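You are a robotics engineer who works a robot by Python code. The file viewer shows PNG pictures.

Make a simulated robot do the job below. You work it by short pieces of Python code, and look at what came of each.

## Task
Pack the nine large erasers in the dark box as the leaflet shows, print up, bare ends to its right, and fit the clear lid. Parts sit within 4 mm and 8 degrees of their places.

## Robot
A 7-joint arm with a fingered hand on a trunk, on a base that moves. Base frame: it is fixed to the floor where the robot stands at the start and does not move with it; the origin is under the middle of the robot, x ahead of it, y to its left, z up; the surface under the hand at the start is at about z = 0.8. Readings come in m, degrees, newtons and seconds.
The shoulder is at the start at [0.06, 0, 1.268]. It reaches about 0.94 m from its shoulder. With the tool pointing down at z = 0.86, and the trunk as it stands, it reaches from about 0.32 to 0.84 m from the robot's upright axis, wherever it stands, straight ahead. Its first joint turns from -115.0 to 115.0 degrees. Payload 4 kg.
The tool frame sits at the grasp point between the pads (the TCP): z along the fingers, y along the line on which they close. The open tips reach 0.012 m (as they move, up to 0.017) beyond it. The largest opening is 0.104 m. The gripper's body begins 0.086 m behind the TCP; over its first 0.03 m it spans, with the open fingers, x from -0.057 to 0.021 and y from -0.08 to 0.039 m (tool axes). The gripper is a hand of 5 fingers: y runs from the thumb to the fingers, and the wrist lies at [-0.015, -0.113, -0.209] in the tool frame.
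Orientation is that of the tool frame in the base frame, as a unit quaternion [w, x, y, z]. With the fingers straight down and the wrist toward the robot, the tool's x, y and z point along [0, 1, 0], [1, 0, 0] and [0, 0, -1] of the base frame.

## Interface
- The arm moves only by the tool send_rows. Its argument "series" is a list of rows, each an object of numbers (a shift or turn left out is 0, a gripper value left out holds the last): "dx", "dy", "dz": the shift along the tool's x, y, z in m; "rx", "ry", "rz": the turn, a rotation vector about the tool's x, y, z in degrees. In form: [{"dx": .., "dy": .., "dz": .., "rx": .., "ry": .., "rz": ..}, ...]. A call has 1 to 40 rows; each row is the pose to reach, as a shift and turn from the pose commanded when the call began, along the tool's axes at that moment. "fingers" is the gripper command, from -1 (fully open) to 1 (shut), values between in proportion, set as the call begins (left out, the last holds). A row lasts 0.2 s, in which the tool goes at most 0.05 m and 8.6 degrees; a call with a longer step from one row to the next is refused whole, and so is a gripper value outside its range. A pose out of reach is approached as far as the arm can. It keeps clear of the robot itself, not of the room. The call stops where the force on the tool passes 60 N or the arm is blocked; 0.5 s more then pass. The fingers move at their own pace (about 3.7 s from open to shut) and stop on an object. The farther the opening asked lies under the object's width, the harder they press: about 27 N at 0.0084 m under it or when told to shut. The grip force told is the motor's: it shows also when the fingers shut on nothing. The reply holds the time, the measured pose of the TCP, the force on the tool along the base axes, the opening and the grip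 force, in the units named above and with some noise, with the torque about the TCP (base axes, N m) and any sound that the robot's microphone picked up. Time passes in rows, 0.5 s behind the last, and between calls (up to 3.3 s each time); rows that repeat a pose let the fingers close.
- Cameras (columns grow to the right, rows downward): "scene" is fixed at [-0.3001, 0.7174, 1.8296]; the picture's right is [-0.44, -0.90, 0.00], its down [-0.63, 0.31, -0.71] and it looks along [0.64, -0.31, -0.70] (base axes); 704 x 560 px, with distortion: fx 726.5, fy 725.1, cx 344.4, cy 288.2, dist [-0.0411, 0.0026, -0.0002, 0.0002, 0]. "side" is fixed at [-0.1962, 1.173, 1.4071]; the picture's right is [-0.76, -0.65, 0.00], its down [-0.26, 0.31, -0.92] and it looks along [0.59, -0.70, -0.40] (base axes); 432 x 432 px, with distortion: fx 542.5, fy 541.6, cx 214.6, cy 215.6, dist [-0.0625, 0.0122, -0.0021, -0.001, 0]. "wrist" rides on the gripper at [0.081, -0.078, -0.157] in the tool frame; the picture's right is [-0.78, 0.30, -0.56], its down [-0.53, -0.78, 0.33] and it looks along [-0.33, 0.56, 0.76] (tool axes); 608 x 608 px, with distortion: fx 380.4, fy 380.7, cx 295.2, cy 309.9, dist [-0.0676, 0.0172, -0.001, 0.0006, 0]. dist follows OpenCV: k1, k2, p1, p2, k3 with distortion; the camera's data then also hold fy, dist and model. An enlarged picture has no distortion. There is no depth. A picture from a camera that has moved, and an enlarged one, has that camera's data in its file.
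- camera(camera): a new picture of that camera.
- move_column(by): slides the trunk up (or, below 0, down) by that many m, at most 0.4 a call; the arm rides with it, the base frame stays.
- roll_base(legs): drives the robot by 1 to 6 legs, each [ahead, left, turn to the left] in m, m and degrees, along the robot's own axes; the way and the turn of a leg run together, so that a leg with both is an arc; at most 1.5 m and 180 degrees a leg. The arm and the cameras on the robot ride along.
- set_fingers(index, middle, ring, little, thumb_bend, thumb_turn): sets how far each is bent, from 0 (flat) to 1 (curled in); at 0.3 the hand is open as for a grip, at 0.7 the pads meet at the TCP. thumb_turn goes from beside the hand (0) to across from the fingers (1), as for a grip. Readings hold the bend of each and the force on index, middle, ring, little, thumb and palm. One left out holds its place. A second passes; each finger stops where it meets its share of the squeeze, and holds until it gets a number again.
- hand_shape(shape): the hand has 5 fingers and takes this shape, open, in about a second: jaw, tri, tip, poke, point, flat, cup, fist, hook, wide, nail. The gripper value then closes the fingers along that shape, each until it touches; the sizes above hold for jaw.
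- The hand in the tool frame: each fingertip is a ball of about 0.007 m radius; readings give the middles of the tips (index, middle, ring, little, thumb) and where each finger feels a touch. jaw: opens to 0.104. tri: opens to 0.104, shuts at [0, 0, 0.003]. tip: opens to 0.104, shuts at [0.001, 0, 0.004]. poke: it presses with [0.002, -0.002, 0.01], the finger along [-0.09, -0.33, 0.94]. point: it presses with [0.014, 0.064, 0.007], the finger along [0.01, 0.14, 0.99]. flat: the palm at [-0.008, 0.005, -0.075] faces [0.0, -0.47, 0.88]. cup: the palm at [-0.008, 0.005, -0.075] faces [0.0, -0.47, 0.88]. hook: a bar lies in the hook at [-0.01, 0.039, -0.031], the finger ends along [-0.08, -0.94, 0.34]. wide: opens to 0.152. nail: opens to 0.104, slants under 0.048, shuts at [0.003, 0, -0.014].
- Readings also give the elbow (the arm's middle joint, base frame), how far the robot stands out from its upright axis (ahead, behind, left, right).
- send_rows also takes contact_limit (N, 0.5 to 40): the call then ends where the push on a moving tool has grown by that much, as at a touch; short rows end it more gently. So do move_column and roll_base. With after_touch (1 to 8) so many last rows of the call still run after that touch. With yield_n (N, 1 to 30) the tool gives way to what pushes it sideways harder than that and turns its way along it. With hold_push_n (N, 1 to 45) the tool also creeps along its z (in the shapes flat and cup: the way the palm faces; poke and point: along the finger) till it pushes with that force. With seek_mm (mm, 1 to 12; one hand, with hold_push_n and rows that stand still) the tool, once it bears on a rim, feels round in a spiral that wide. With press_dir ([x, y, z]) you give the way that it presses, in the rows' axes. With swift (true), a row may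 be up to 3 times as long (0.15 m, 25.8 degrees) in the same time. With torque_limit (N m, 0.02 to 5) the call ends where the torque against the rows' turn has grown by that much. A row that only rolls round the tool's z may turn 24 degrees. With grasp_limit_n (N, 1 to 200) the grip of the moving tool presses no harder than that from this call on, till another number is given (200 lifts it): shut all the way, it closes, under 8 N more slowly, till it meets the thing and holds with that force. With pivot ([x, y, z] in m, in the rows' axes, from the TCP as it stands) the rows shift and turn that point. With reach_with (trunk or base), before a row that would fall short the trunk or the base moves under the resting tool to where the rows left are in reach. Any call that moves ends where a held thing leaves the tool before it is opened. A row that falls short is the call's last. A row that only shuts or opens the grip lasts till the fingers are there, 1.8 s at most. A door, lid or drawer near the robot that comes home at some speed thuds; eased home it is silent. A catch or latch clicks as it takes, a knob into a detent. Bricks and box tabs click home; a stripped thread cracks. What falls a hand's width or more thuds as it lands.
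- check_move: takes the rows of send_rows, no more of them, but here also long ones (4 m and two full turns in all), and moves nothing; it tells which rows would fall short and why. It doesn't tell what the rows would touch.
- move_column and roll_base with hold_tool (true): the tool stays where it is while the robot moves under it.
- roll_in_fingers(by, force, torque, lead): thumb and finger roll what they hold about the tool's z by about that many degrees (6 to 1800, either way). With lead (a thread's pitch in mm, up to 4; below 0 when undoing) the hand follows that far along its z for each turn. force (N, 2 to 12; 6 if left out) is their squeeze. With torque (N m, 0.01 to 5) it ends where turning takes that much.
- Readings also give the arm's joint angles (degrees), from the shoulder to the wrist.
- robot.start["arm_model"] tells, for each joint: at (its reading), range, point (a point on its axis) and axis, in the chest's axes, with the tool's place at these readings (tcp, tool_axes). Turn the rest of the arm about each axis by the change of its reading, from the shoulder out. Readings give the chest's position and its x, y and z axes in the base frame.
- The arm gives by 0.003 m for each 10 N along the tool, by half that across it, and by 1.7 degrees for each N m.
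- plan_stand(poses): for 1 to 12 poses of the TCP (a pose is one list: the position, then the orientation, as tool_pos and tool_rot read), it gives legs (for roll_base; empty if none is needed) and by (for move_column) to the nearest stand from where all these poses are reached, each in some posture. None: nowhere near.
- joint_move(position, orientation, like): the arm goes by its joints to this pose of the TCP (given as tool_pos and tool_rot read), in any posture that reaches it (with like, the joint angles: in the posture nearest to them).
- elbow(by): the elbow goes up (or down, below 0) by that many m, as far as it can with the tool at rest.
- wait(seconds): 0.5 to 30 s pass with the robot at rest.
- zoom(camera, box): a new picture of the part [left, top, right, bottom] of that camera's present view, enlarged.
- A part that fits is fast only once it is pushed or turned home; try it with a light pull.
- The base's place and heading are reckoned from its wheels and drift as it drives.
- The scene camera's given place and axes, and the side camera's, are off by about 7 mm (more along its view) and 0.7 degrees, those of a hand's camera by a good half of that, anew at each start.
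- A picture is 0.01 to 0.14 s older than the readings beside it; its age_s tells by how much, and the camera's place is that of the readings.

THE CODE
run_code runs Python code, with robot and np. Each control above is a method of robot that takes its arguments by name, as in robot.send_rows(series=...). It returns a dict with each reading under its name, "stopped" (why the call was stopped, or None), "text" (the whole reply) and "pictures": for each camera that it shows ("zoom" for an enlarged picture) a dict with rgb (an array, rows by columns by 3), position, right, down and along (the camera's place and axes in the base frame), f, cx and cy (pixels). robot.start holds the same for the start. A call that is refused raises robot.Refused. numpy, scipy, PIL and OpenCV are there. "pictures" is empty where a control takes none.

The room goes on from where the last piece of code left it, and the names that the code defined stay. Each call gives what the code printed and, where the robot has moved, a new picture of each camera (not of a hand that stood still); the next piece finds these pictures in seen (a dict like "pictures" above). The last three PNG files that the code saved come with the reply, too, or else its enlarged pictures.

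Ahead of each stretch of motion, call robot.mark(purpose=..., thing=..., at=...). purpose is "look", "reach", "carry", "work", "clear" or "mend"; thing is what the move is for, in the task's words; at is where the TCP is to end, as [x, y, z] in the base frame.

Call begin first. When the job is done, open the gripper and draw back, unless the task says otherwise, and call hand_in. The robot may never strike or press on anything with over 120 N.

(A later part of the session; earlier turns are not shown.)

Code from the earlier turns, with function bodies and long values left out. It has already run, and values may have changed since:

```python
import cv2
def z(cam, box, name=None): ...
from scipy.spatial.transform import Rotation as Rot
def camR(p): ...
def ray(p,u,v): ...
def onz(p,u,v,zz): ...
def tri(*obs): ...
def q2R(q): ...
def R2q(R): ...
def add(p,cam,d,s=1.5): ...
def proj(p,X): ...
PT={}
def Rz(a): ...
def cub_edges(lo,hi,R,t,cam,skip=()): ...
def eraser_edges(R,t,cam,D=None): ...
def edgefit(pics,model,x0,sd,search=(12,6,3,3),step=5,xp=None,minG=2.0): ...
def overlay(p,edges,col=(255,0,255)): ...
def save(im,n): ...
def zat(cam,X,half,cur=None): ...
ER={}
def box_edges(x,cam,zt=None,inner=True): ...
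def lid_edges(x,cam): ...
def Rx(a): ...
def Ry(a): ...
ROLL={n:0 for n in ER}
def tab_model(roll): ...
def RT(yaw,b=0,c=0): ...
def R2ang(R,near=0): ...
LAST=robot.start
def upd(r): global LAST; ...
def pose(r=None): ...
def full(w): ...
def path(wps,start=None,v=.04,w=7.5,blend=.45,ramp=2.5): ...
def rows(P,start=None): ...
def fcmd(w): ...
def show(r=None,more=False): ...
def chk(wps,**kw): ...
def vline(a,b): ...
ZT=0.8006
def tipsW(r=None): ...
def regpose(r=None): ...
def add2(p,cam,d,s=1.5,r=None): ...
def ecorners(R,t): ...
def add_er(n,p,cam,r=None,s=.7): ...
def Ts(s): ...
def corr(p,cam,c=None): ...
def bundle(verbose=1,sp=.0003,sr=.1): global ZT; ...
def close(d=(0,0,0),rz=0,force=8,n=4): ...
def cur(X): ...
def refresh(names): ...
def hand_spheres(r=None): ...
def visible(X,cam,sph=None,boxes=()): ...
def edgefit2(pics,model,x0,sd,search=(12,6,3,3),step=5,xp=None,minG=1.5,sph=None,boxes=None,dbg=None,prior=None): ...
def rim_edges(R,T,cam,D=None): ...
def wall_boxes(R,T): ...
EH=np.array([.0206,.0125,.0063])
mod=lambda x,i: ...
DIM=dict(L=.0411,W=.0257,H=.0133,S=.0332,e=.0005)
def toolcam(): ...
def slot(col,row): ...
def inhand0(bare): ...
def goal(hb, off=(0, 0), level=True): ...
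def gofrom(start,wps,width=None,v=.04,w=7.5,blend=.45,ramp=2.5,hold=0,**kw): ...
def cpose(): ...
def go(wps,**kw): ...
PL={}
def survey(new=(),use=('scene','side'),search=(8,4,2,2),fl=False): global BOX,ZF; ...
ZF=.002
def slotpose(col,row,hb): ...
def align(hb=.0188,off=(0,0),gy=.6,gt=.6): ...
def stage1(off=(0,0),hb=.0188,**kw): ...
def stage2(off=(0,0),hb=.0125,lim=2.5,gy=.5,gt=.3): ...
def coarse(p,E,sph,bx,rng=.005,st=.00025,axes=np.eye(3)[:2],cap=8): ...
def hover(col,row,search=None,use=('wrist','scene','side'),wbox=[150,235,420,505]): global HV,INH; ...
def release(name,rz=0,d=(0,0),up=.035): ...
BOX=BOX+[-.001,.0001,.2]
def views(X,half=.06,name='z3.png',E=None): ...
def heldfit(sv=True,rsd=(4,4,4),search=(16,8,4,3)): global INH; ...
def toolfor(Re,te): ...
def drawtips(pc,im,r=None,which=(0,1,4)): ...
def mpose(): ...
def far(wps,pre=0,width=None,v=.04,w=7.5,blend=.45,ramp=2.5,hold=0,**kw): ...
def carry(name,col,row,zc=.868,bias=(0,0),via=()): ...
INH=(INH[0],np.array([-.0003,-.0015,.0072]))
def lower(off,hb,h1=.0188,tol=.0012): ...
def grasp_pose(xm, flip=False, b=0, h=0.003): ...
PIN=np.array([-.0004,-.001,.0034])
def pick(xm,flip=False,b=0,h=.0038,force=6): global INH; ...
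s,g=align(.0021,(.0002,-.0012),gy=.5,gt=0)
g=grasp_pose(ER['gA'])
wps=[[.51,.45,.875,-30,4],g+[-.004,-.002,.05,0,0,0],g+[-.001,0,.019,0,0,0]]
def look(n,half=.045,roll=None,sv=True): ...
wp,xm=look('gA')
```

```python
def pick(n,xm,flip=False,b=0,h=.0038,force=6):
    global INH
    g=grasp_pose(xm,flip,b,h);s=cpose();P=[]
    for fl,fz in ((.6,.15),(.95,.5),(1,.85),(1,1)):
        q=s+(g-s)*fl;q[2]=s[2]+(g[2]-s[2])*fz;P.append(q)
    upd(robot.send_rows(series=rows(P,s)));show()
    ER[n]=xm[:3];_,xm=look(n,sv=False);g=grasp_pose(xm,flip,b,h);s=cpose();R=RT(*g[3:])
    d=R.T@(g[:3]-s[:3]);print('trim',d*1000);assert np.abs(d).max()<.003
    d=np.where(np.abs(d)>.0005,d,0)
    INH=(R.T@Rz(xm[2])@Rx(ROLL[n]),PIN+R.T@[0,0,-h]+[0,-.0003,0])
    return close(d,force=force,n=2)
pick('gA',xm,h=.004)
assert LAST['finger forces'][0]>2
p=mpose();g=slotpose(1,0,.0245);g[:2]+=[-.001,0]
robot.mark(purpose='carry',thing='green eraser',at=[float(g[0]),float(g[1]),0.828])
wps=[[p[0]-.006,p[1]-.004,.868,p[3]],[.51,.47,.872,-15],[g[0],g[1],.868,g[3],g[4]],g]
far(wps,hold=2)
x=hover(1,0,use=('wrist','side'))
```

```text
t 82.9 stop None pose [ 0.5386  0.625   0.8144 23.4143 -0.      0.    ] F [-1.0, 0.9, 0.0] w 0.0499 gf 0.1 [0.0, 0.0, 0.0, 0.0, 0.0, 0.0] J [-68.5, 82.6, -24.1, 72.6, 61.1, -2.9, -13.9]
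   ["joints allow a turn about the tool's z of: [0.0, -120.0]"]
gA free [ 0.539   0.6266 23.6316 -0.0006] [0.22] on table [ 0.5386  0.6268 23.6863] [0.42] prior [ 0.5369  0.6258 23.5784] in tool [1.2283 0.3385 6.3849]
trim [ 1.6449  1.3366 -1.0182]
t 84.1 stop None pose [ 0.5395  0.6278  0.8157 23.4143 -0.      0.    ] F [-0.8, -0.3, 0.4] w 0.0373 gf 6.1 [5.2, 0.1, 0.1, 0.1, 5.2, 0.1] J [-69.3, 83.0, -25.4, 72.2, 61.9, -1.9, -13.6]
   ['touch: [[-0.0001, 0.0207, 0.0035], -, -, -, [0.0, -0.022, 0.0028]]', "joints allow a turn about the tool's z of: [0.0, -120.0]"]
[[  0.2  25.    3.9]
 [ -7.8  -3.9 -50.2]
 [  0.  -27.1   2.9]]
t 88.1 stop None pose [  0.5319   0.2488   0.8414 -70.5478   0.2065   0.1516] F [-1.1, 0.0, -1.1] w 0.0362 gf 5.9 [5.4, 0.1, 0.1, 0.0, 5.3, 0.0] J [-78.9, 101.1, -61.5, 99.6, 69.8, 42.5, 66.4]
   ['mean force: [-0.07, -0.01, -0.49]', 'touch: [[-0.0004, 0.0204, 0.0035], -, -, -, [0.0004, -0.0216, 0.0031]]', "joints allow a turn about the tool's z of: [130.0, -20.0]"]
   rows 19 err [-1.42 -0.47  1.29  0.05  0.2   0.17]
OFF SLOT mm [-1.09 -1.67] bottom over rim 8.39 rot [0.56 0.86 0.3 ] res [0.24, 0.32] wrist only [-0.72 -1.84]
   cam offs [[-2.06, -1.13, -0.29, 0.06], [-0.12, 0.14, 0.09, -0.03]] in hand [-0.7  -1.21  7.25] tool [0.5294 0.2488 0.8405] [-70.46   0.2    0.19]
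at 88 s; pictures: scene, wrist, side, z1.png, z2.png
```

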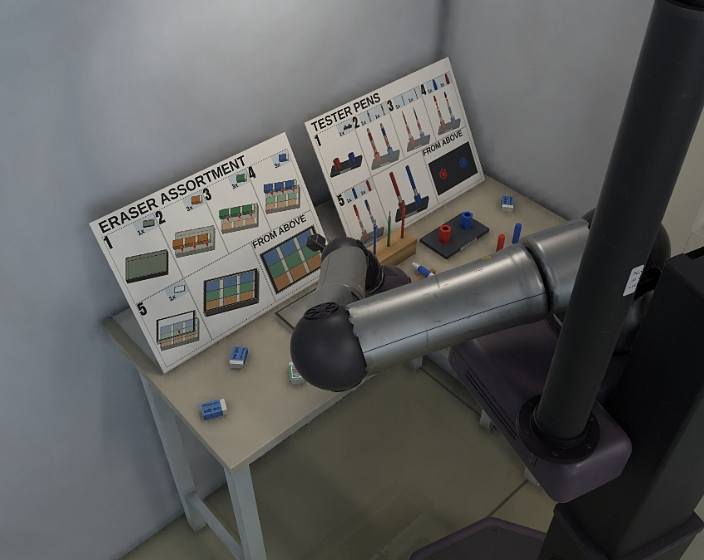

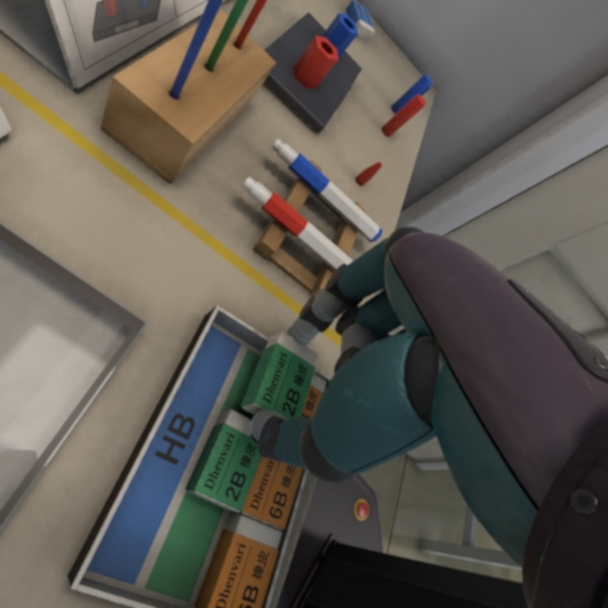

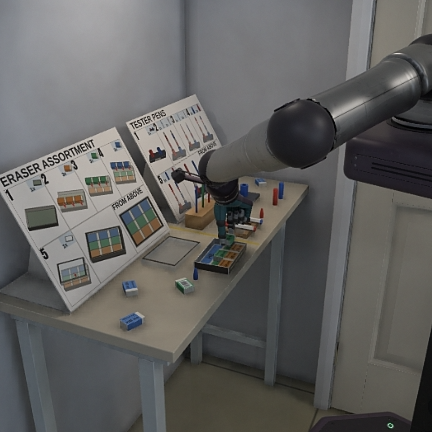

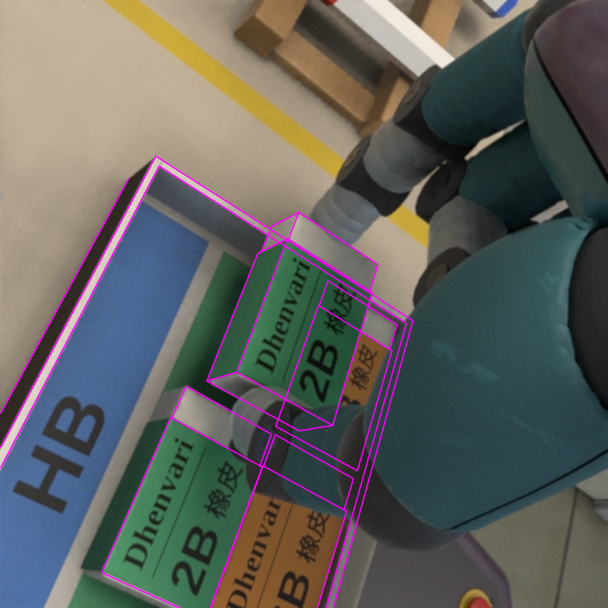

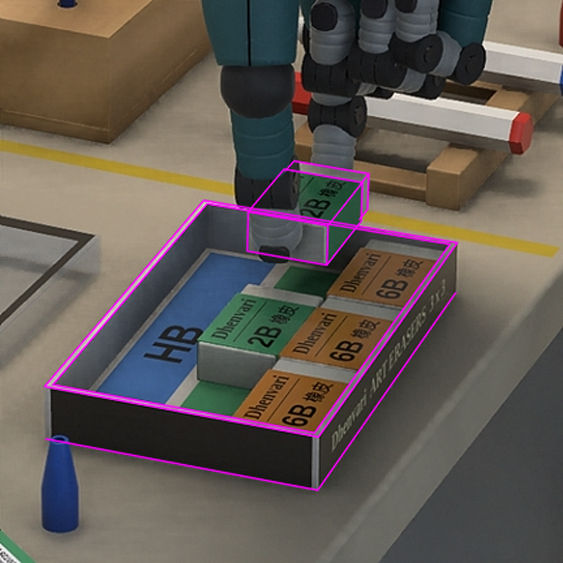

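```python
USE=('wrist','side')
def stage1(off=(0,0),hb=.0188,gy=.9,gt=.6):
    s,g=align(hb,off,gy=gy,gt=gt);m=(s+g)/2;m[:2]=s[:2]*.1+g[:2]*.9;m2=g.copy();m2[2]=s[2]*.15+g[2]*.85
    upd(robot.send_rows(series=rows([m,m2,g],s),contact_limit=4));show()
    return hover(HV['col'],HV['row'],use=USE)
def stage2(off=(0,0),hb=.0125,lim=3.5,gy=.7,gt=.3):
    s,g=align(hb,off,gy=gy,gt=gt);P=[]
    for f in (.03,.25,.6,1):
        q=g.copy();q[2]=s[2]+(g[2]-s[2])*f;P.append(q)
    upd(robot.send_rows(series=rows(P,s),contact_limit=lim));show()
    return hover(HV['col'],HV['row'],use=USE)
stage1((-.0008,-.0002),.0169)
assert np.abs(HV['off']).max()<.002 and LAST['stopped'] is None
x=stage2((.00035,-.0004),.0124)
```

```text
t 89.1 stop None pose [  0.5335   0.2489   0.8322 -70.5494   0.6226  -0.242 ] F [-0.4, 0.2, 0.3] w 0.0362 gf 5.5 [5.2, 0.0, 0.1, 0.1, 5.4, 0.1] J [-78.5, 102.4, -61.2, 97.9, 69.3, 42.6, 67.7]
   ['touch: [[-0.001, 0.0197, 0.0041], -, -, -, [0.0005, -0.0213, 0.0024]]', "joints allow a turn about the tool's z of: [130.0, -20.0]"]
OFF SLOT mm [ 0.19 -0.09] bottom over rim -0.68 rot [0.14 0.6  0.32] res [0.26, 0.25] wrist only [ 0.29 -0.19]
   cam offs [[-1.88, 0.53, -0.32, 0.05], [0.16, -0.04, 0.02, -0.02]] in hand [-0.74 -1.16  7.33] tool [0.5316 0.2499 0.8315] [-70.45   0.62  -0.16]
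t 90.3 stop None pose [  0.5342   0.2486   0.8287 -71.0015   0.3207  -0.5274] F [-0.7, -0.4, 2.6] w 0.0361 gf 6.1 [5.4, 0.0, 0.0, 0.0, 8.0, 0.0] J [-78.6, 103.0, -61.0, 97.4, 69.1, 42.6, 69.0]
   ['touch: [[-0.0003, 0.0201, 0.0037], -, -, -, [0.0006, -0.0254, 0.0068]]', "joints allow a turn about the tool's z of: [130.0, -20.0]"]
OFF SLOT mm [ 0.07 -0.23] bottom over rim -4.06 rot [ 0.42  0.42 -0.13] res [0.35, 0.26] wrist only [-0.22  0.1 ]
   cam offs [[-1.14, -0.22, 0.46, 0.1], [0.15, 0.0, 0.02, -0.01]] in hand [-0.82 -1.2   7.31] tool [0.5322 0.2492 0.8289] [-70.92   0.24  -0.56]
at 90 s; pictures: scene, wrist, side, z1.png, z2.png
```

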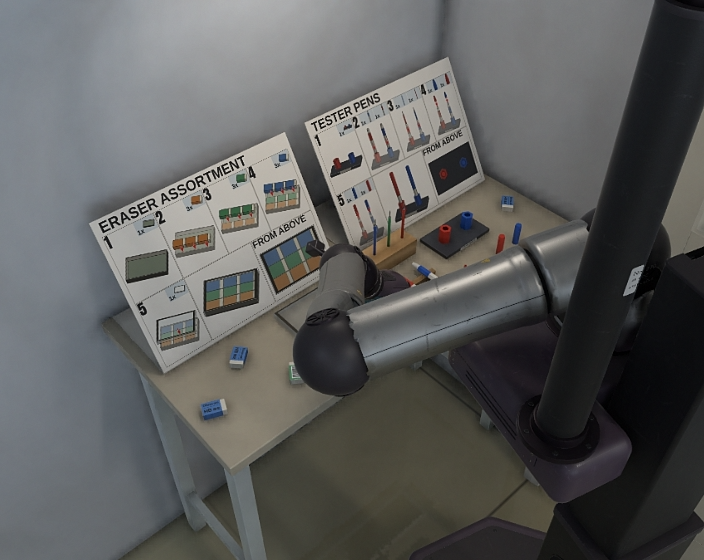

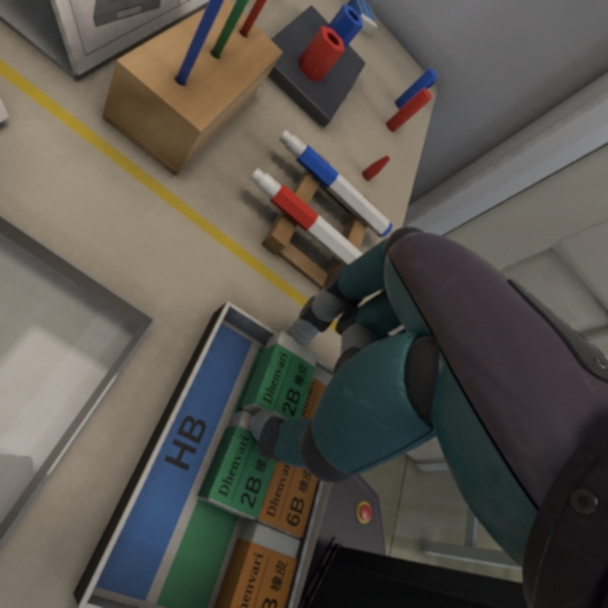

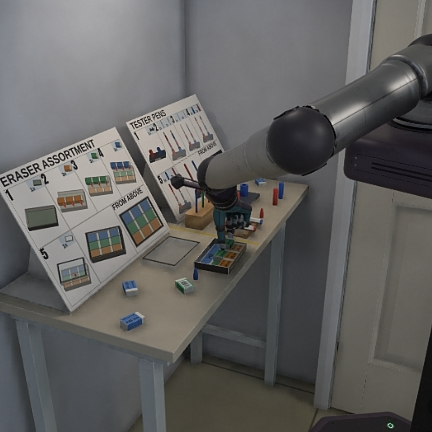

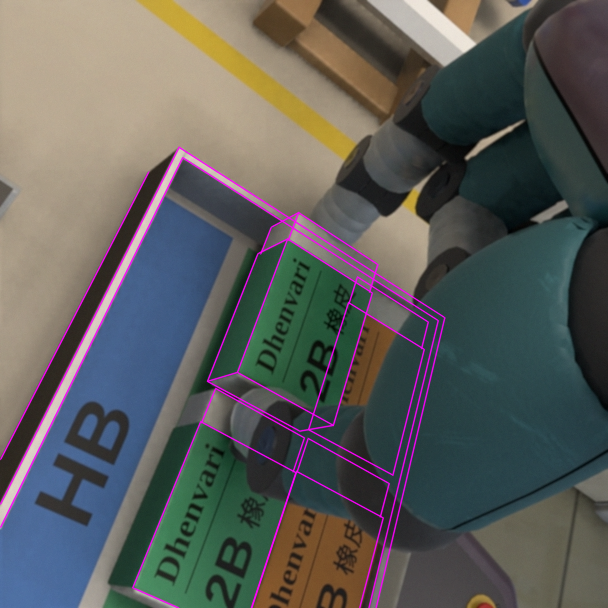

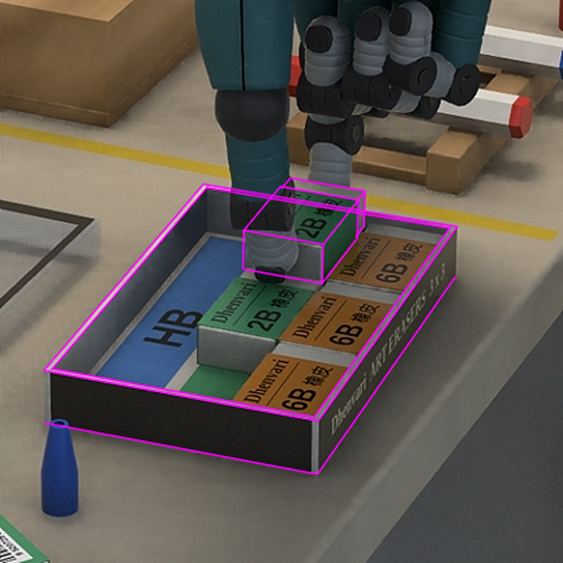

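```python
upd(robot.send_rows(series=[dict(dz=-.0013,dy=.0002)]));show()
x=hover(1,0,use=USE)
assert LAST['finger forces'][4]<6.2
release('green eraser')
survey([(1,0)],use=('wrist','side','scene'),fl=True) if False else None
def survey(new=(),use=('scene','side'),fl=False,rng=.002):
    global BOX
    for k in new: PL[k]=np.array([*slot(*k),0,0])
    keys=list(PL);Tb=np.array([*BOX[:2],ZT]);n=len(use)
    raw={c:zat(c,Tb+[0,0,.01],.085 if c=='wrist' else .07) for c in use};pcs=[corr(raw[c],c) for c in use]
    def fr(x,i):
        o=x[4*i:4*i+4];R_=Rz(BOX[2]+o[3]);T_=Tb+o[:3]
        return R_,T_,[(R_@Rz(e[2]),T_+R_@[e[0],e[1],ZF+DIM['H']/2+e[3]]) for e in x[4*n:].reshape(-1,4)]
    def mod(x,i):
        R_,T_,Es=fr(x,i);return rim_edges(R_,T_,pcs[i]['position'])+sum([eraser_edges(a,b,pcs[i]['position']) for a,b in Es],[])
    def bxs(x,i):
        R_,T_,Es=fr(x,i);return wall_boxes(R_,T_)+[(a,b,EH) for a,b in Es]
    sph=hand_spheres();x=np.r_[[0]*(4*n),np.concatenate([PL[k] for k in keys])]
    for i,p in enumerate(pcs): x[4*i:4*i+3]=coarse(p,rim_edges(*fr(x,i)[:2],p['position']),sph,bxs(x,i),rng=.005)[0]
    xb,s,m=edgefit2(pcs,lambda y,i:rim_edges(*fr(np.r_[y,x[4*n:]],i)[:2],pcs[i]['position']),x[:4*n],[.002,.002,.0005,1]*n,search=(5,3,2),sph=sph,boxes=lambda y,i:bxs(np.r_[y,x[4*n:]],i));x[:4*n]=xb
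    print('box offs',np.round(xb.reshape(-1,4)*[1e3,1e3,1e3,1],2).tolist(),m)
    for j,k in enumerate(keys):
        def put(y): xx=x.copy();xx[4*n+4*j:4*n+4*j+4]=y;return xx
        y,s,m=edgefit2(pcs,lambda y,i:eraser_edges(*fr(put(y),i)[2][j],pcs[i]['position']),PL[k],[.002,.002,2,.001 if fl else .0003],xp=PL[k]*[1,1,1,0],search=(5,3,2) if k in new else (3,2),sph=sph,boxes=lambda y,i:bxs(put(y),i));x=put(y);PL[k]=y
        print(k,'off mm',np.round((y[:2]-slot(*k))*1000,2),'yaw',round(y[2],2),'dz',round(y[3]*1000,2),m)
    ims=[overlay(p,[e[:4] for e in mod(x,i) if min(e[0][2],e[1][2])>ZT+.011]) for i,p in enumerate(pcs)]
    save(np.hstack([cv2.resize(im,(int(im.shape[1]*563/im.shape[0]),563),interpolation=cv2.INTER_CUBIC) for im in ims[:2]]),'z2.png')
    save(overlay(pcs[0],[]),'z3.png')
    i=use.index('scene' if 'scene' in use else 'side');BOX=BOX+x[4*i:4*i+4][[0,1,3]];print('BOX',BOX)
survey([(1,0)],use=USE,fl=True)
```

```text
t 90.6 stop None pose [  0.5339   0.2487   0.8288 -71.0011   0.3018  -0.4144] F [-0.7, 0.0, 1.4] w 0.0367 gf 6.0 [5.8, 0.0, 0.0, 0.1, 7.1, 0.0] J [-78.6, 102.9, -61.0, 97.5, 69.1, 42.6, 69.0]
   ['touch: [[-0.0005, 0.02, 0.0032], -, -, -, [0.0012, -0.0231, 0.0033]]', "joints allow a turn about the tool's z of: [130.0, -20.0]"]
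OFF SLOT mm [-0.03 -0.12] bottom over rim -4.19 rot [0.29 0.35 0.11] res [0.34, 0.25] wrist only [-0.28  0.38]
   cam offs [[-1.72, -0.3, 0.56, 0.08], [0.16, 0.0, 0.02, -0.01]] in hand [-0.94 -1.1   7.38] tool [0.5317 0.2494 0.8289] [-70.94   0.26  -0.5 ]
Traceback (most recent call last):
  File "code50", line 4, in <module>
    assert LAST['finger forces'][4]<6.2
           ^^^^^^^^^^^^^^^^^^^^^^^^^^^^
AssertionError
at 91 s; pictures: scene, wrist, side, z1.png, z2.png
```

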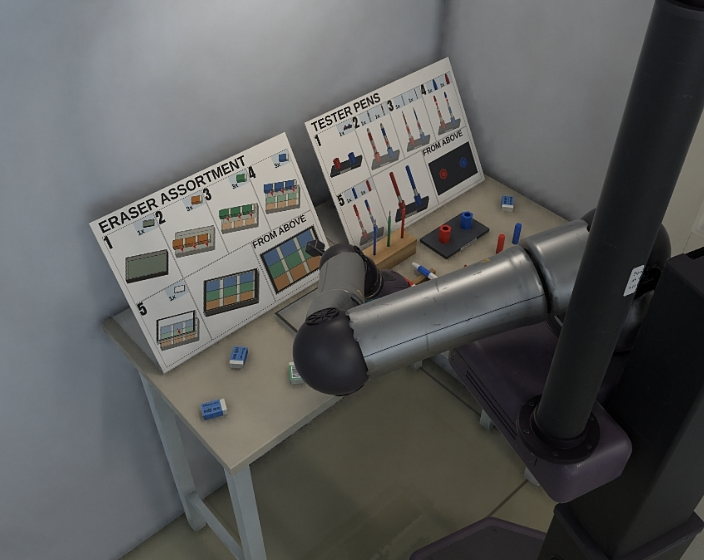

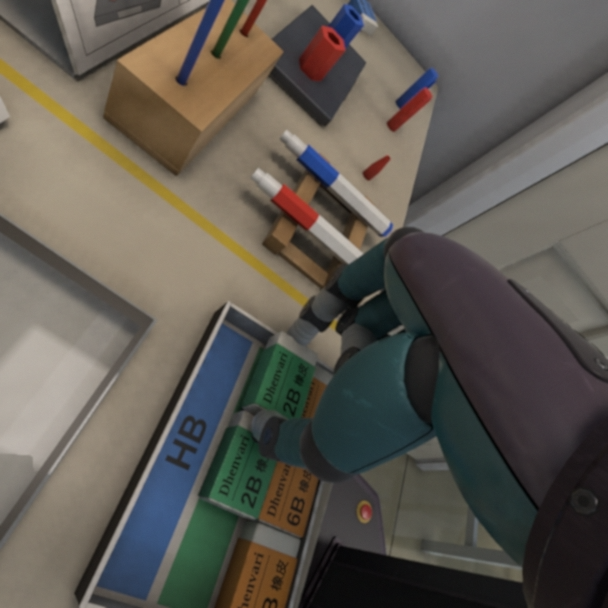

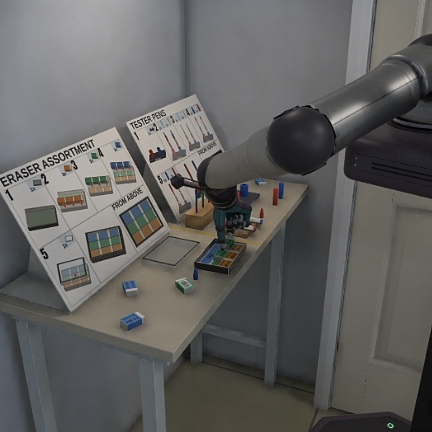

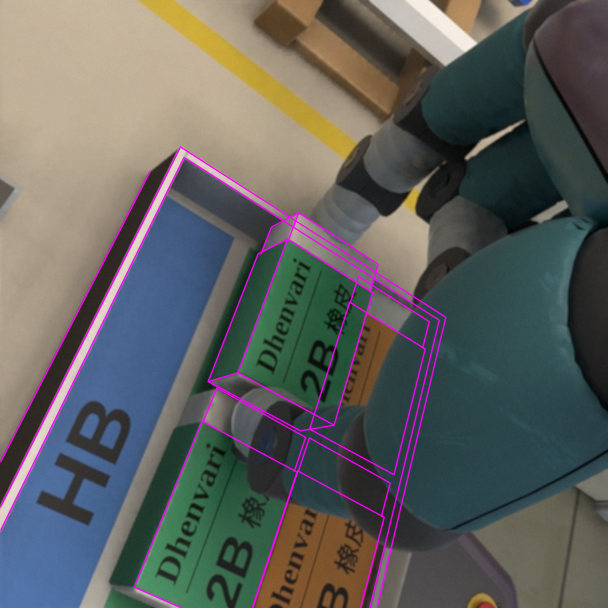

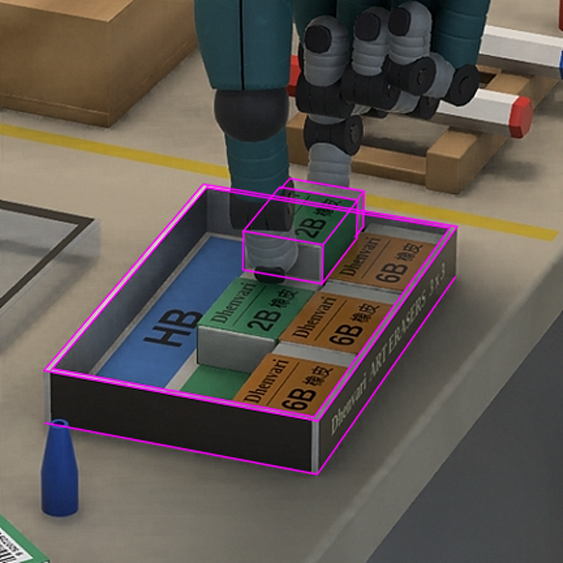

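```python
def survey(new=(),use=('scene','side'),fl=False,rng=.002):
    global BOX
    for k in new: PL[k]=np.array([*slot(*k),0,0])
    keys=list(PL);Tb=np.array([*BOX[:2],ZT]);n=len(use)
    raw={c:zat(c,Tb+[0,0,.01],.085 if c=='wrist' else .07) for c in use};pcs=[corr(raw[c],c) for c in use]
    def fr(x,i):
        o=x[4*i:4*i+4];R_=Rz(BOX[2]+o[3]);T_=Tb+o[:3]
        return R_,T_,[(R_@Rz(e[2]),T_+R_@[e[0],e[1],ZF+DIM['H']/2+e[3]]) for e in x[4*n:].reshape(-1,4)]
    def mod(x,i):
        R_,T_,Es=fr(x,i);return rim_edges(R_,T_,pcs[i]['position'])+sum([eraser_edges(a,b,pcs[i]['position']) for a,b in Es],[])
    def bxs(x,i):
        R_,T_,Es=fr(x,i);return wall_boxes(R_,T_)+[(a,b,EH) for a,b in Es]
    sph=hand_spheres();x=np.r_[[0]*(4*n),np.concatenate([PL[k] for k in keys])]
    for i,p in enumerate(pcs): x[4*i:4*i+3]=coarse(p,rim_edges(*fr(x,i)[:2],p['position']),sph,bxs(x,i),rng=.005)[0]
    xb,s,m=edgefit2(pcs,lambda y,i:rim_edges(*fr(np.r_[y,x[4*n:]],i)[:2],pcs[i]['position']),x[:4*n],[.002,.002,.0005,1]*n,search=(5,3,2),sph=sph,boxes=lambda y,i:bxs(np.r_[y,x[4*n:]],i));x[:4*n]=xb
    print('box offs',np.round(xb.reshape(-1,4)*[1e3,1e3,1e3,1],2).tolist(),m)
    for j,k in enumerate(keys):
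        def put(y): xx=x.copy();xx[4*n+4*j:4*n+4*j+4]=y;return xx
        y,s,m=edgefit2(pcs,lambda y,i:eraser_edges(*fr(put(y),i)[2][j],pcs[i]['position']),PL[k],[.002,.002,2,.001 if fl else .0003],xp=PL[k]*[1,1,1,0],search=(5,3,2) if k in new else (3,2),sph=sph,boxes=lambda y,i:bxs(put(y),i));x=put(y);PL[k]=y
        print(k,'off mm',np.round((y[:2]-slot(*k))*1000,2),'yaw',round(y[2],2),'dz',round(y[3]*1000,2),m)
    ims=[overlay(p,[e[:4] for e in mod(x,i) if min(e[0][2],e[1][2])>ZT+.011]) for i,p in enumerate(pcs)]
    save(np.hstack([cv2.resize(im,(int(im.shape[1]*563/im.shape[0]),563),interpolation=cv2.INTER_CUBIC) for im in ims[:2]]),'z2.png')
    save(overlay(pcs[0],[]),'z3.png')
    i=use.index('scene' if 'scene' in use else 'side');BOX=BOX+x[4*i:4*i+4][[0,1,3]];print('BOX',BOX)
upd(robot.send_rows(series=[dict(dz=-.0005,dy=.0001)]*2));show()
x=hover(1,0,use=USE)
assert LAST['finger forces'][4]-LAST['finger forces'][0]<.4
release('green eraser')
survey([(1,0)],use=USE,fl=True)
```

```text
t 91.1 stop None pose [  0.5338   0.2491   0.829  -71.0015   0.3207  -0.5274] F [0.2, -0.7, -0.2] w 0.0372 gf 6.0 [5.8, 0.1, 0.1, 0.0, 5.9, 0.0] J [-78.7, 102.9, -61.0, 97.5, 69.0, 42.7, 69.2]
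   ['touch: [[0.0003, 0.0194, 0.004], -, -, -, [0.0011, -0.0228, 0.0034]]', "joints allow a turn about the tool's z of: [130.0, -20.0]"]
OFF SLOT mm [-0.85  0.08] bottom over rim -3.99 rot [ 0.71 -0.39 -1.33] res [0.4, 0.24] wrist only [-0.88  0.1 ]
   cam offs [[-1.04, -0.05, 0.24, 0.02], [0.15, 0.01, 0.03, -0.02]] in hand [-0.28 -1.52  7.26] tool [0.5318 0.2499 0.8287] [-70.99   0.33  -0.54]
t 93.7 stop None pose [  0.5329   0.249    0.8649 -71.0015   0.3207  -0.5274] F [-0.5, 0.2, -0.3] w 0.0502 gf 0.1 [0.1, 0.0, 0.0, 0.0, 0.0, 0.1] J [-79.6, 99.3, -63.8, 101.3, 67.9, 44.5, 66.1]
   ["joints allow a turn about the tool's z of: [130.0, -20.0]"]
box offs [[-1.39, -0.88, -1.23, 0.03], [-0.12, 0.2, 0.08, -0.01]] [0.28, 0.26]
(1, -1) off mm [0.34 0.08] yaw -0.23 dz 0.1 [0.09, 0.28]
(-1, -1) off mm [0.68 0.23] yaw -0.13 dz 0.24 [0.14, 0.4]
(0, -1) off mm [ 0.51 -0.19] yaw -0.97 dz -0.06 [0.27, 0.31]
(0, 0) off mm [ 0.29 -0.91] yaw -1.31 dz 0.02 [0.47, 0.5]
(1, 0) off mm [-0.69  0.99] yaw -1.16 dz 0.08 [0.23, 0.19]
BOX [  0.5179   0.2908 -70.5596]
at 94 s; pictures: scene, wrist, side, z1.png, z2.png, z3.png
```

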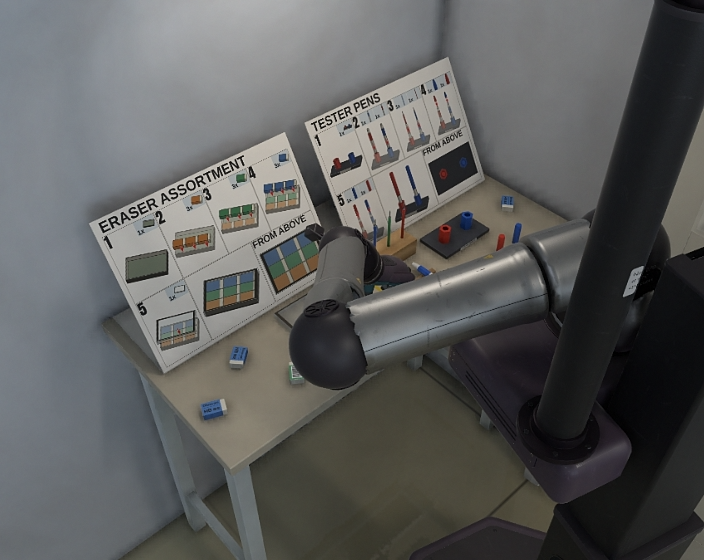

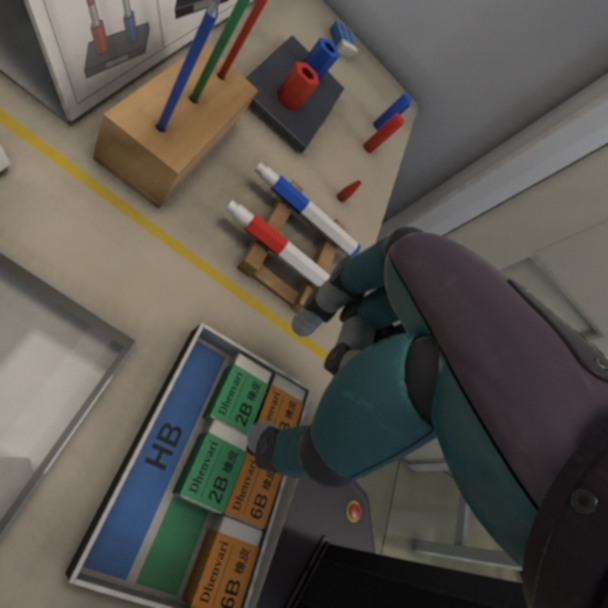

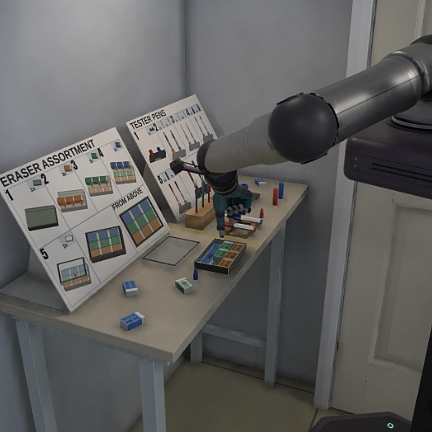

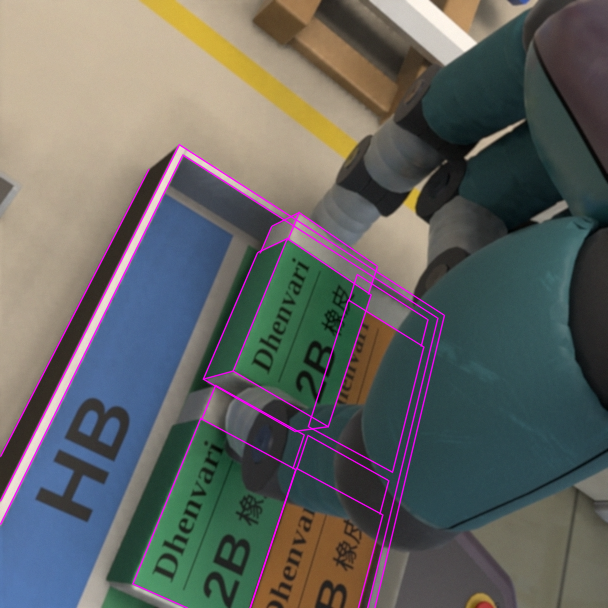

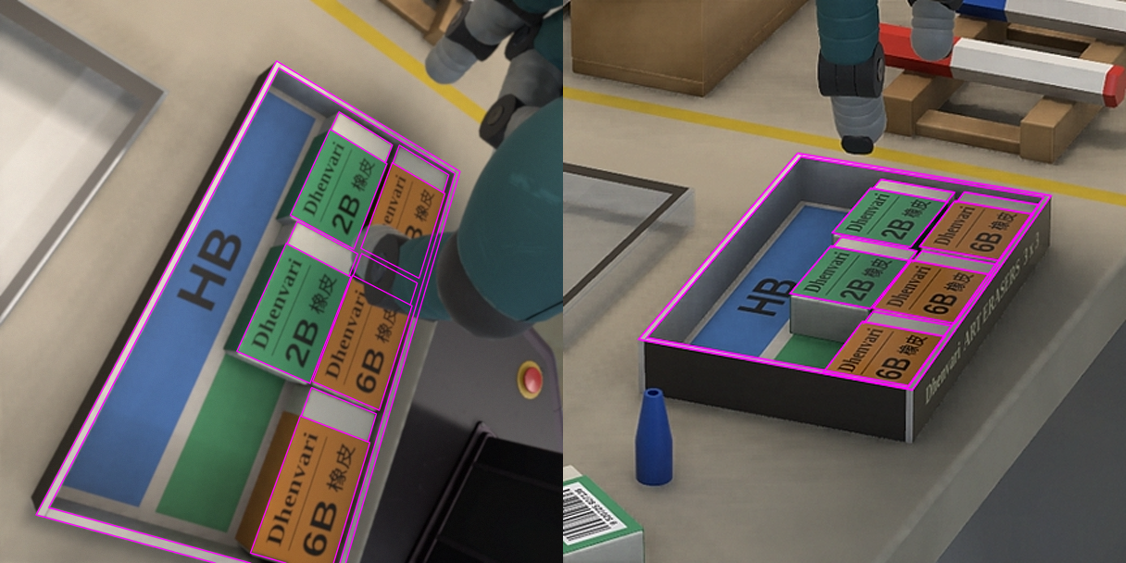

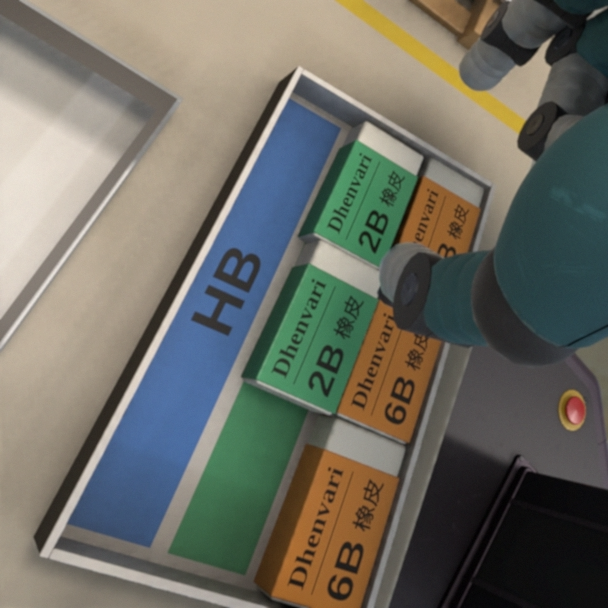

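```python
e=ER['gB'];g=grasp_pose(e,b=46,h=.0025);print(g,cur(PT['cone']))
M=[.475,.515]
seq=[[.50,.40,.88,-35,25],g+[0,0,.04,0,0,0],g,g+[0,0,.03,0,0,0],[*M,.85,-19,-44],[*M,.818,-19,-44],[*M,.818,-19,50],[*M,.86,-19,50],[.49,.40,.88,-50,-20],[.503,.331,.86,-70,-40],[.503,.331,.828,-70,-40]]
print(robot.check_move(series=rows(seq,mpose()))['text'])
AM=robot.start['arm_model']
def fk(J,r=None):
    r=r or LAST;pts=np.array(AM['point']+[AM['tcp']]);ax=np.array(AM['axis']);T=np.array(AM['tool_axes']).T
    for i in range(7):
        Q=Rot.from_rotvec(ax[i]/np.linalg.norm(ax[i])*np.radians(J[i]-AM['at'][i])).as_matrix()
        pts[i+1:]=(pts[i+1:]-pts[i])@Q.T+pts[i];ax[i+1:]=ax[i+1:]@Q.T;T=Q@T
    C=np.array(r['chest axes']).T;return pts@C.T+r['chest position'],C@T
print(fk(LAST['joint angles'])[0])
```

```text
[  0.4938   0.4476   0.8123 -18.9097  46.       0.    ] [0.5007 0.3997 0.8276]
every row is in reach
fingertips at the last pose, as now bent (base frame): [[0.517, 0.302, 0.825], [0.468, 0.323, 0.859], [0.45, 0.319, 0.855], [0.437, 0.317, 0.852], [0.494, 0.363, 0.826]]
[[0.1325 0.16   1.168 ]
 [0.1324 0.1602 1.268 ]
 [0.1509 0.2621 1.2509]
 [0.1939 0.4999 1.2109]
 [0.2857 0.4534 1.1667]
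 [0.4807 0.3543 1.0728]
 [0.4944 0.3138 1.0174]
 [0.5317 0.2494 0.8648]]
at 94 s; pictures: scene, wrist, side
```

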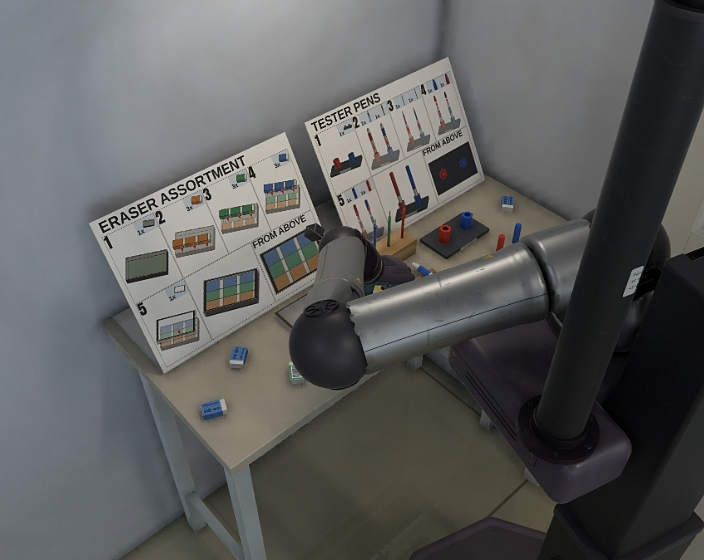

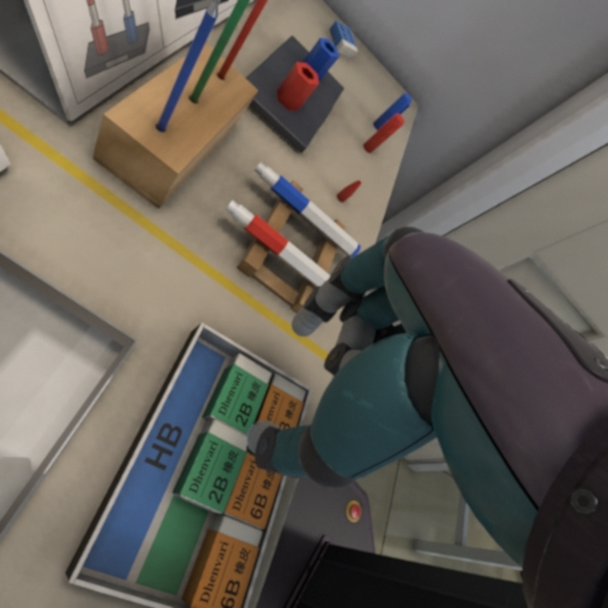

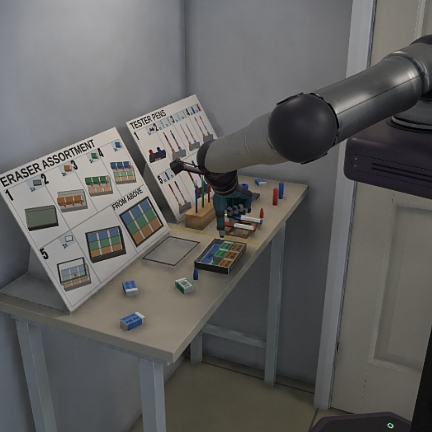

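```python
def tool_spheres():
    r=dict(LAST);r['tool_pos']=[0,0,0];r['tool_rot']=[1,0,0,0];s=hand_spheres(r)
    ex=[[.087,-.087,-.17,.028],[-.015,-.113,-.209,.058],[-.01,0,-.028,.009],[-.01,.028,-.036,.01],[-.029,0,-.036,.009],[-.031,.026,-.04,.01],[-.043,0,-.047,.009],[-.048,.02,-.052,.01]]
    return np.vstack([s,ex])
POSTS={'cone':(.5007,.3997,.828,.0055),'refill':(.6838,.1902,.932,.004),'bluecap':(.6232,-.1215,.851,.008),'redcap':(.6085,-.0695,.851,.008)}
def clear(P):
    s=tool_spheres();out={}
    for p in P:
        p=full(p);X=p[:3]+s[:,:3]@RT(*p[3:]).T;r=s[:,3]
        d={'leaflet':((.749+.54*(X[:,2]-ZT)-X[:,:2]@[.963,.268])*.88-r+np.where(X[:,1]<.2,.01,0)).min(),'table':(X[:,2]-r-ZT).min(),'wall':((X[:,:2]-[.612,-.273])@[-.27,.962]+.018-r).min()}
        for k,(x,y,h,rr) in POSTS.items():
            d[k]=(np.hypot(np.maximum(0,np.hypot(X[:,0]-x,X[:,1]-y)-rr),np.maximum(0,X[:,2]-h))-r).min()
        for k in d: out[k]=min(out.get(k,9),d[k])
    return {k:round(float(v)*1000) for k,v in out.items() if v<.06}
wps=[[.50,.40,.875,-35,25],g+[0,.004,.05,0,0,0],g+[-.001,.0,.02,0,0,0]]
c=clear(path(wps,start=mpose()));print(c,clear([g]))
assert min(c.values())>10
robot.mark(purpose='reach',thing='green eraser lying print down',at=[float(v) for v in g[:3]])
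far(wps,hold=1,width=.053)
wp,xm=look('gB')
views(pose()[:3]+[.0,.04,.02],.12)
```

```text
{'table': 20, 'cone': 27} {'table': 0, 'cone': 27}
t 97.5 stop None pose [  0.4938   0.4477   0.8313 -18.753   46.208    0.2326] F [0.9, -0.3, 0.5] w 0.0523 gf 0.1 [0.1, 0.0, 0.0, 0.1, 0.1, 0.0] J [-83.6, 103.3, -56.9, 57.2, 20.9, 69.7, 59.1]
   ["joints allow a turn about the tool's z of: [0.0, -160.0]"]
   rows 14 err [-0.18 -0.33 -1.35  0.09  0.22  0.21]
gB free [  0.4887   0.4459 -19.3779  -0.001 ] [0.37] on table [  0.4887   0.4483 -19.2131] [0.64] prior [  0.492    0.4454 -18.9097] in tool [16.4228 -2.6229 16.7126]
at 97 s; pictures: scene, wrist, side, z1.png, z3.png
```

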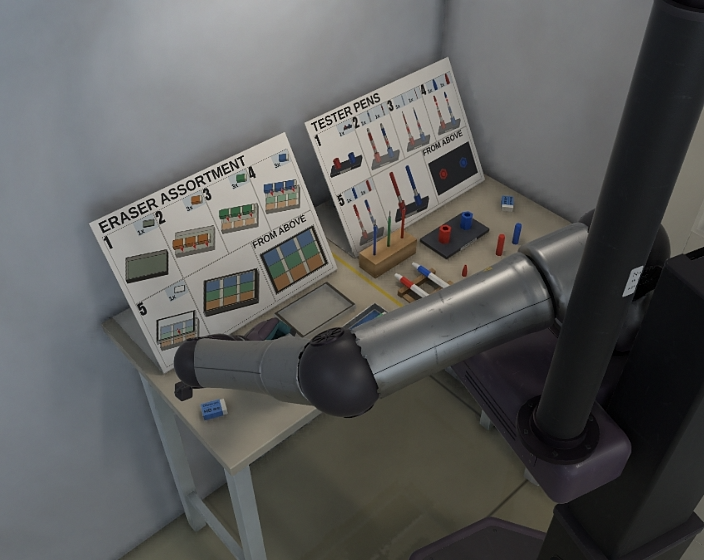

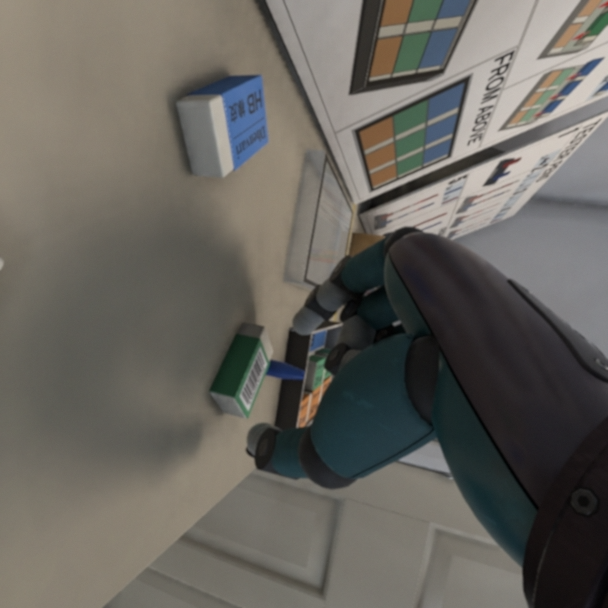

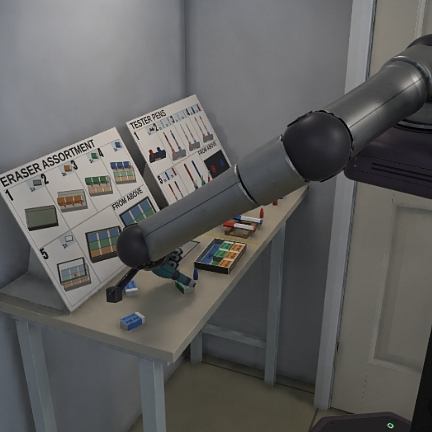

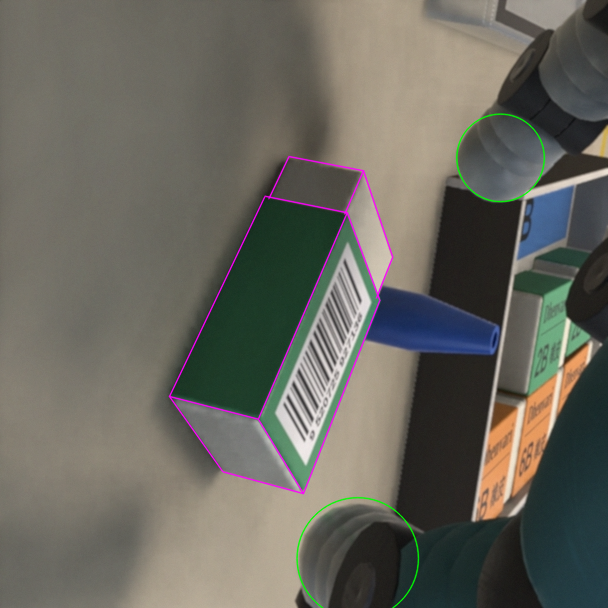

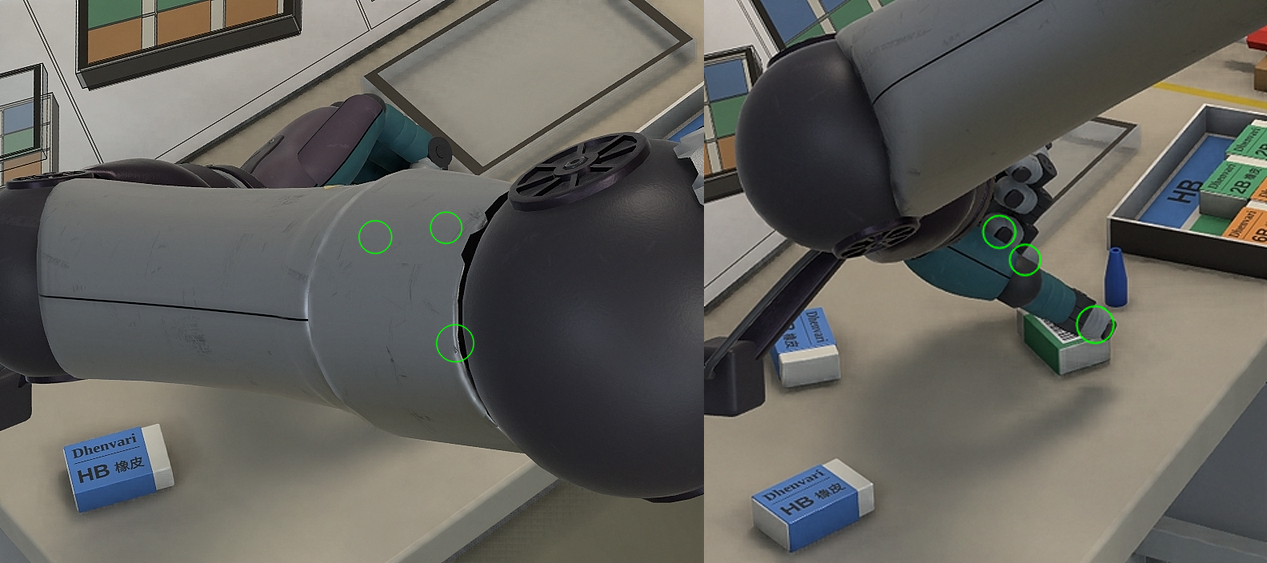

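```python
def grasp_pose2(xm,roll,b,h,side):
    yaw=(xm[2]+160)%360-160;R=RT(yaw,b);hh=DIM['W']/2 if abs(roll)==90 else DIM['H']/2
    o=Rz(yaw)@[0,side,h]
    return np.array([*(np.array([xm[0],xm[1],ZT+hh+xm[3]])+o-R@PIN),yaw,b,0]),(R.T@Rz(xm[2])@Rx(roll),PIN-R.T@o)
def approach(g):
    s=cpose();P=[]
    for fl,fz in ((.6,.15),(.95,.5),(1,.85),(1,1)):
        q=s+(g-s)*fl;q[2]=s[2]+(g[2]-s[2])*fz;P.append(q)
    upd(robot.send_rows(series=rows(P,s),contact_limit=4));show()
def trimclose(g,force,thr=.0007):
    s=cpose();d=RT(*g[3:]).T@(g[:3]-s[:3]);print('trim',d*1000);assert np.abs(d).max()<.003
    return close(np.where(np.abs(d)>thr,d*.8,0),force=force,n=2)
g,_=grasp_pose2(xm,180,46,.003,.002);approach(g)
ER['gB']=xm[:3];wp,xm=look('gB')
g,INH=grasp_pose2(xm,180,46,.0028,.002);trimclose(g,8)
assert LAST['finger forces'][0]>3
g=toolfor(Rz(-19)@Rx(-90),[.472,.512,ZT+DIM['W']/2+.01]);p=mpose();print(g)
wps=[[p[0],p[1]+.003,p[2]+.035,p[3],42],[g[0],g[1],g[2]+.025,g[3],g[4]+8],g]
print(clear(path(wps,start=p)[2:]),clear([g-[0,0,.01,0,0,0]]))
robot.mark(purpose='carry',thing='green eraser, turned onto its side',at=[float(g[0]),float(g[1]),float(g[2]-.01)])
far(wps,hold=1)
Re,te=heldfit()
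views(pose()[:3]+[-.02,-.04,.02],.1)
```

```text
t 98.9 stop None pose [  0.4927   0.4532   0.8137 -19.1661  45.9036  -0.1601] F [-1.1, -0.1, -0.6] w 0.0523 gf 0.0 [0.1, 0.1, 0.0, 0.0, 0.0, 0.0] J [-82.5, 105.3, -56.5, 53.7, 20.9, 70.4, 61.0]
   ["joints allow a turn about the tool's z of: [0.0, -150.0]"]
gB free [  0.4882   0.448  -20.2745  -0.0007] [0.41] on table [  0.4879   0.4503 -21.1455] [0.76] prior [  0.4887   0.4471 -19.2955] in tool [ 1.7347 -1.7351  7.2301]
trim [ 1.4915 -0.6224  0.4769]
t 99.8 stop None pose [  0.493    0.4528   0.8129 -19.1661  45.9036  -0.1601] F [0.5, 0.7, -0.2] w 0.036 gf 7.4 [2.6, 0.0, 0.0, 0.0, 2.5, 0.1] J [-82.3, 105.4, -56.5, 53.2, 20.9, 70.7, 61.2]
   ['touch: [[0.0003, 0.0207, 0.004], -, -, -, [0.0, -0.021, 0.0033]]', "joints allow a turn about the tool's z of: [0.0, -150.0]"]
[[ -0.3  25.8   2.9]
 [ -8.1  -3.7 -49. ]
 [ -0.6 -27.7   3.9]]
Traceback (most recent call last):
  File "code54", line 17, in <module>
    assert LAST['finger forces'][0]>3
           ^^^^^^^^^^^^^^^^^^^^^^^^^^
AssertionError
at 100 s; pictures: scene, wrist, side, z1.png
```

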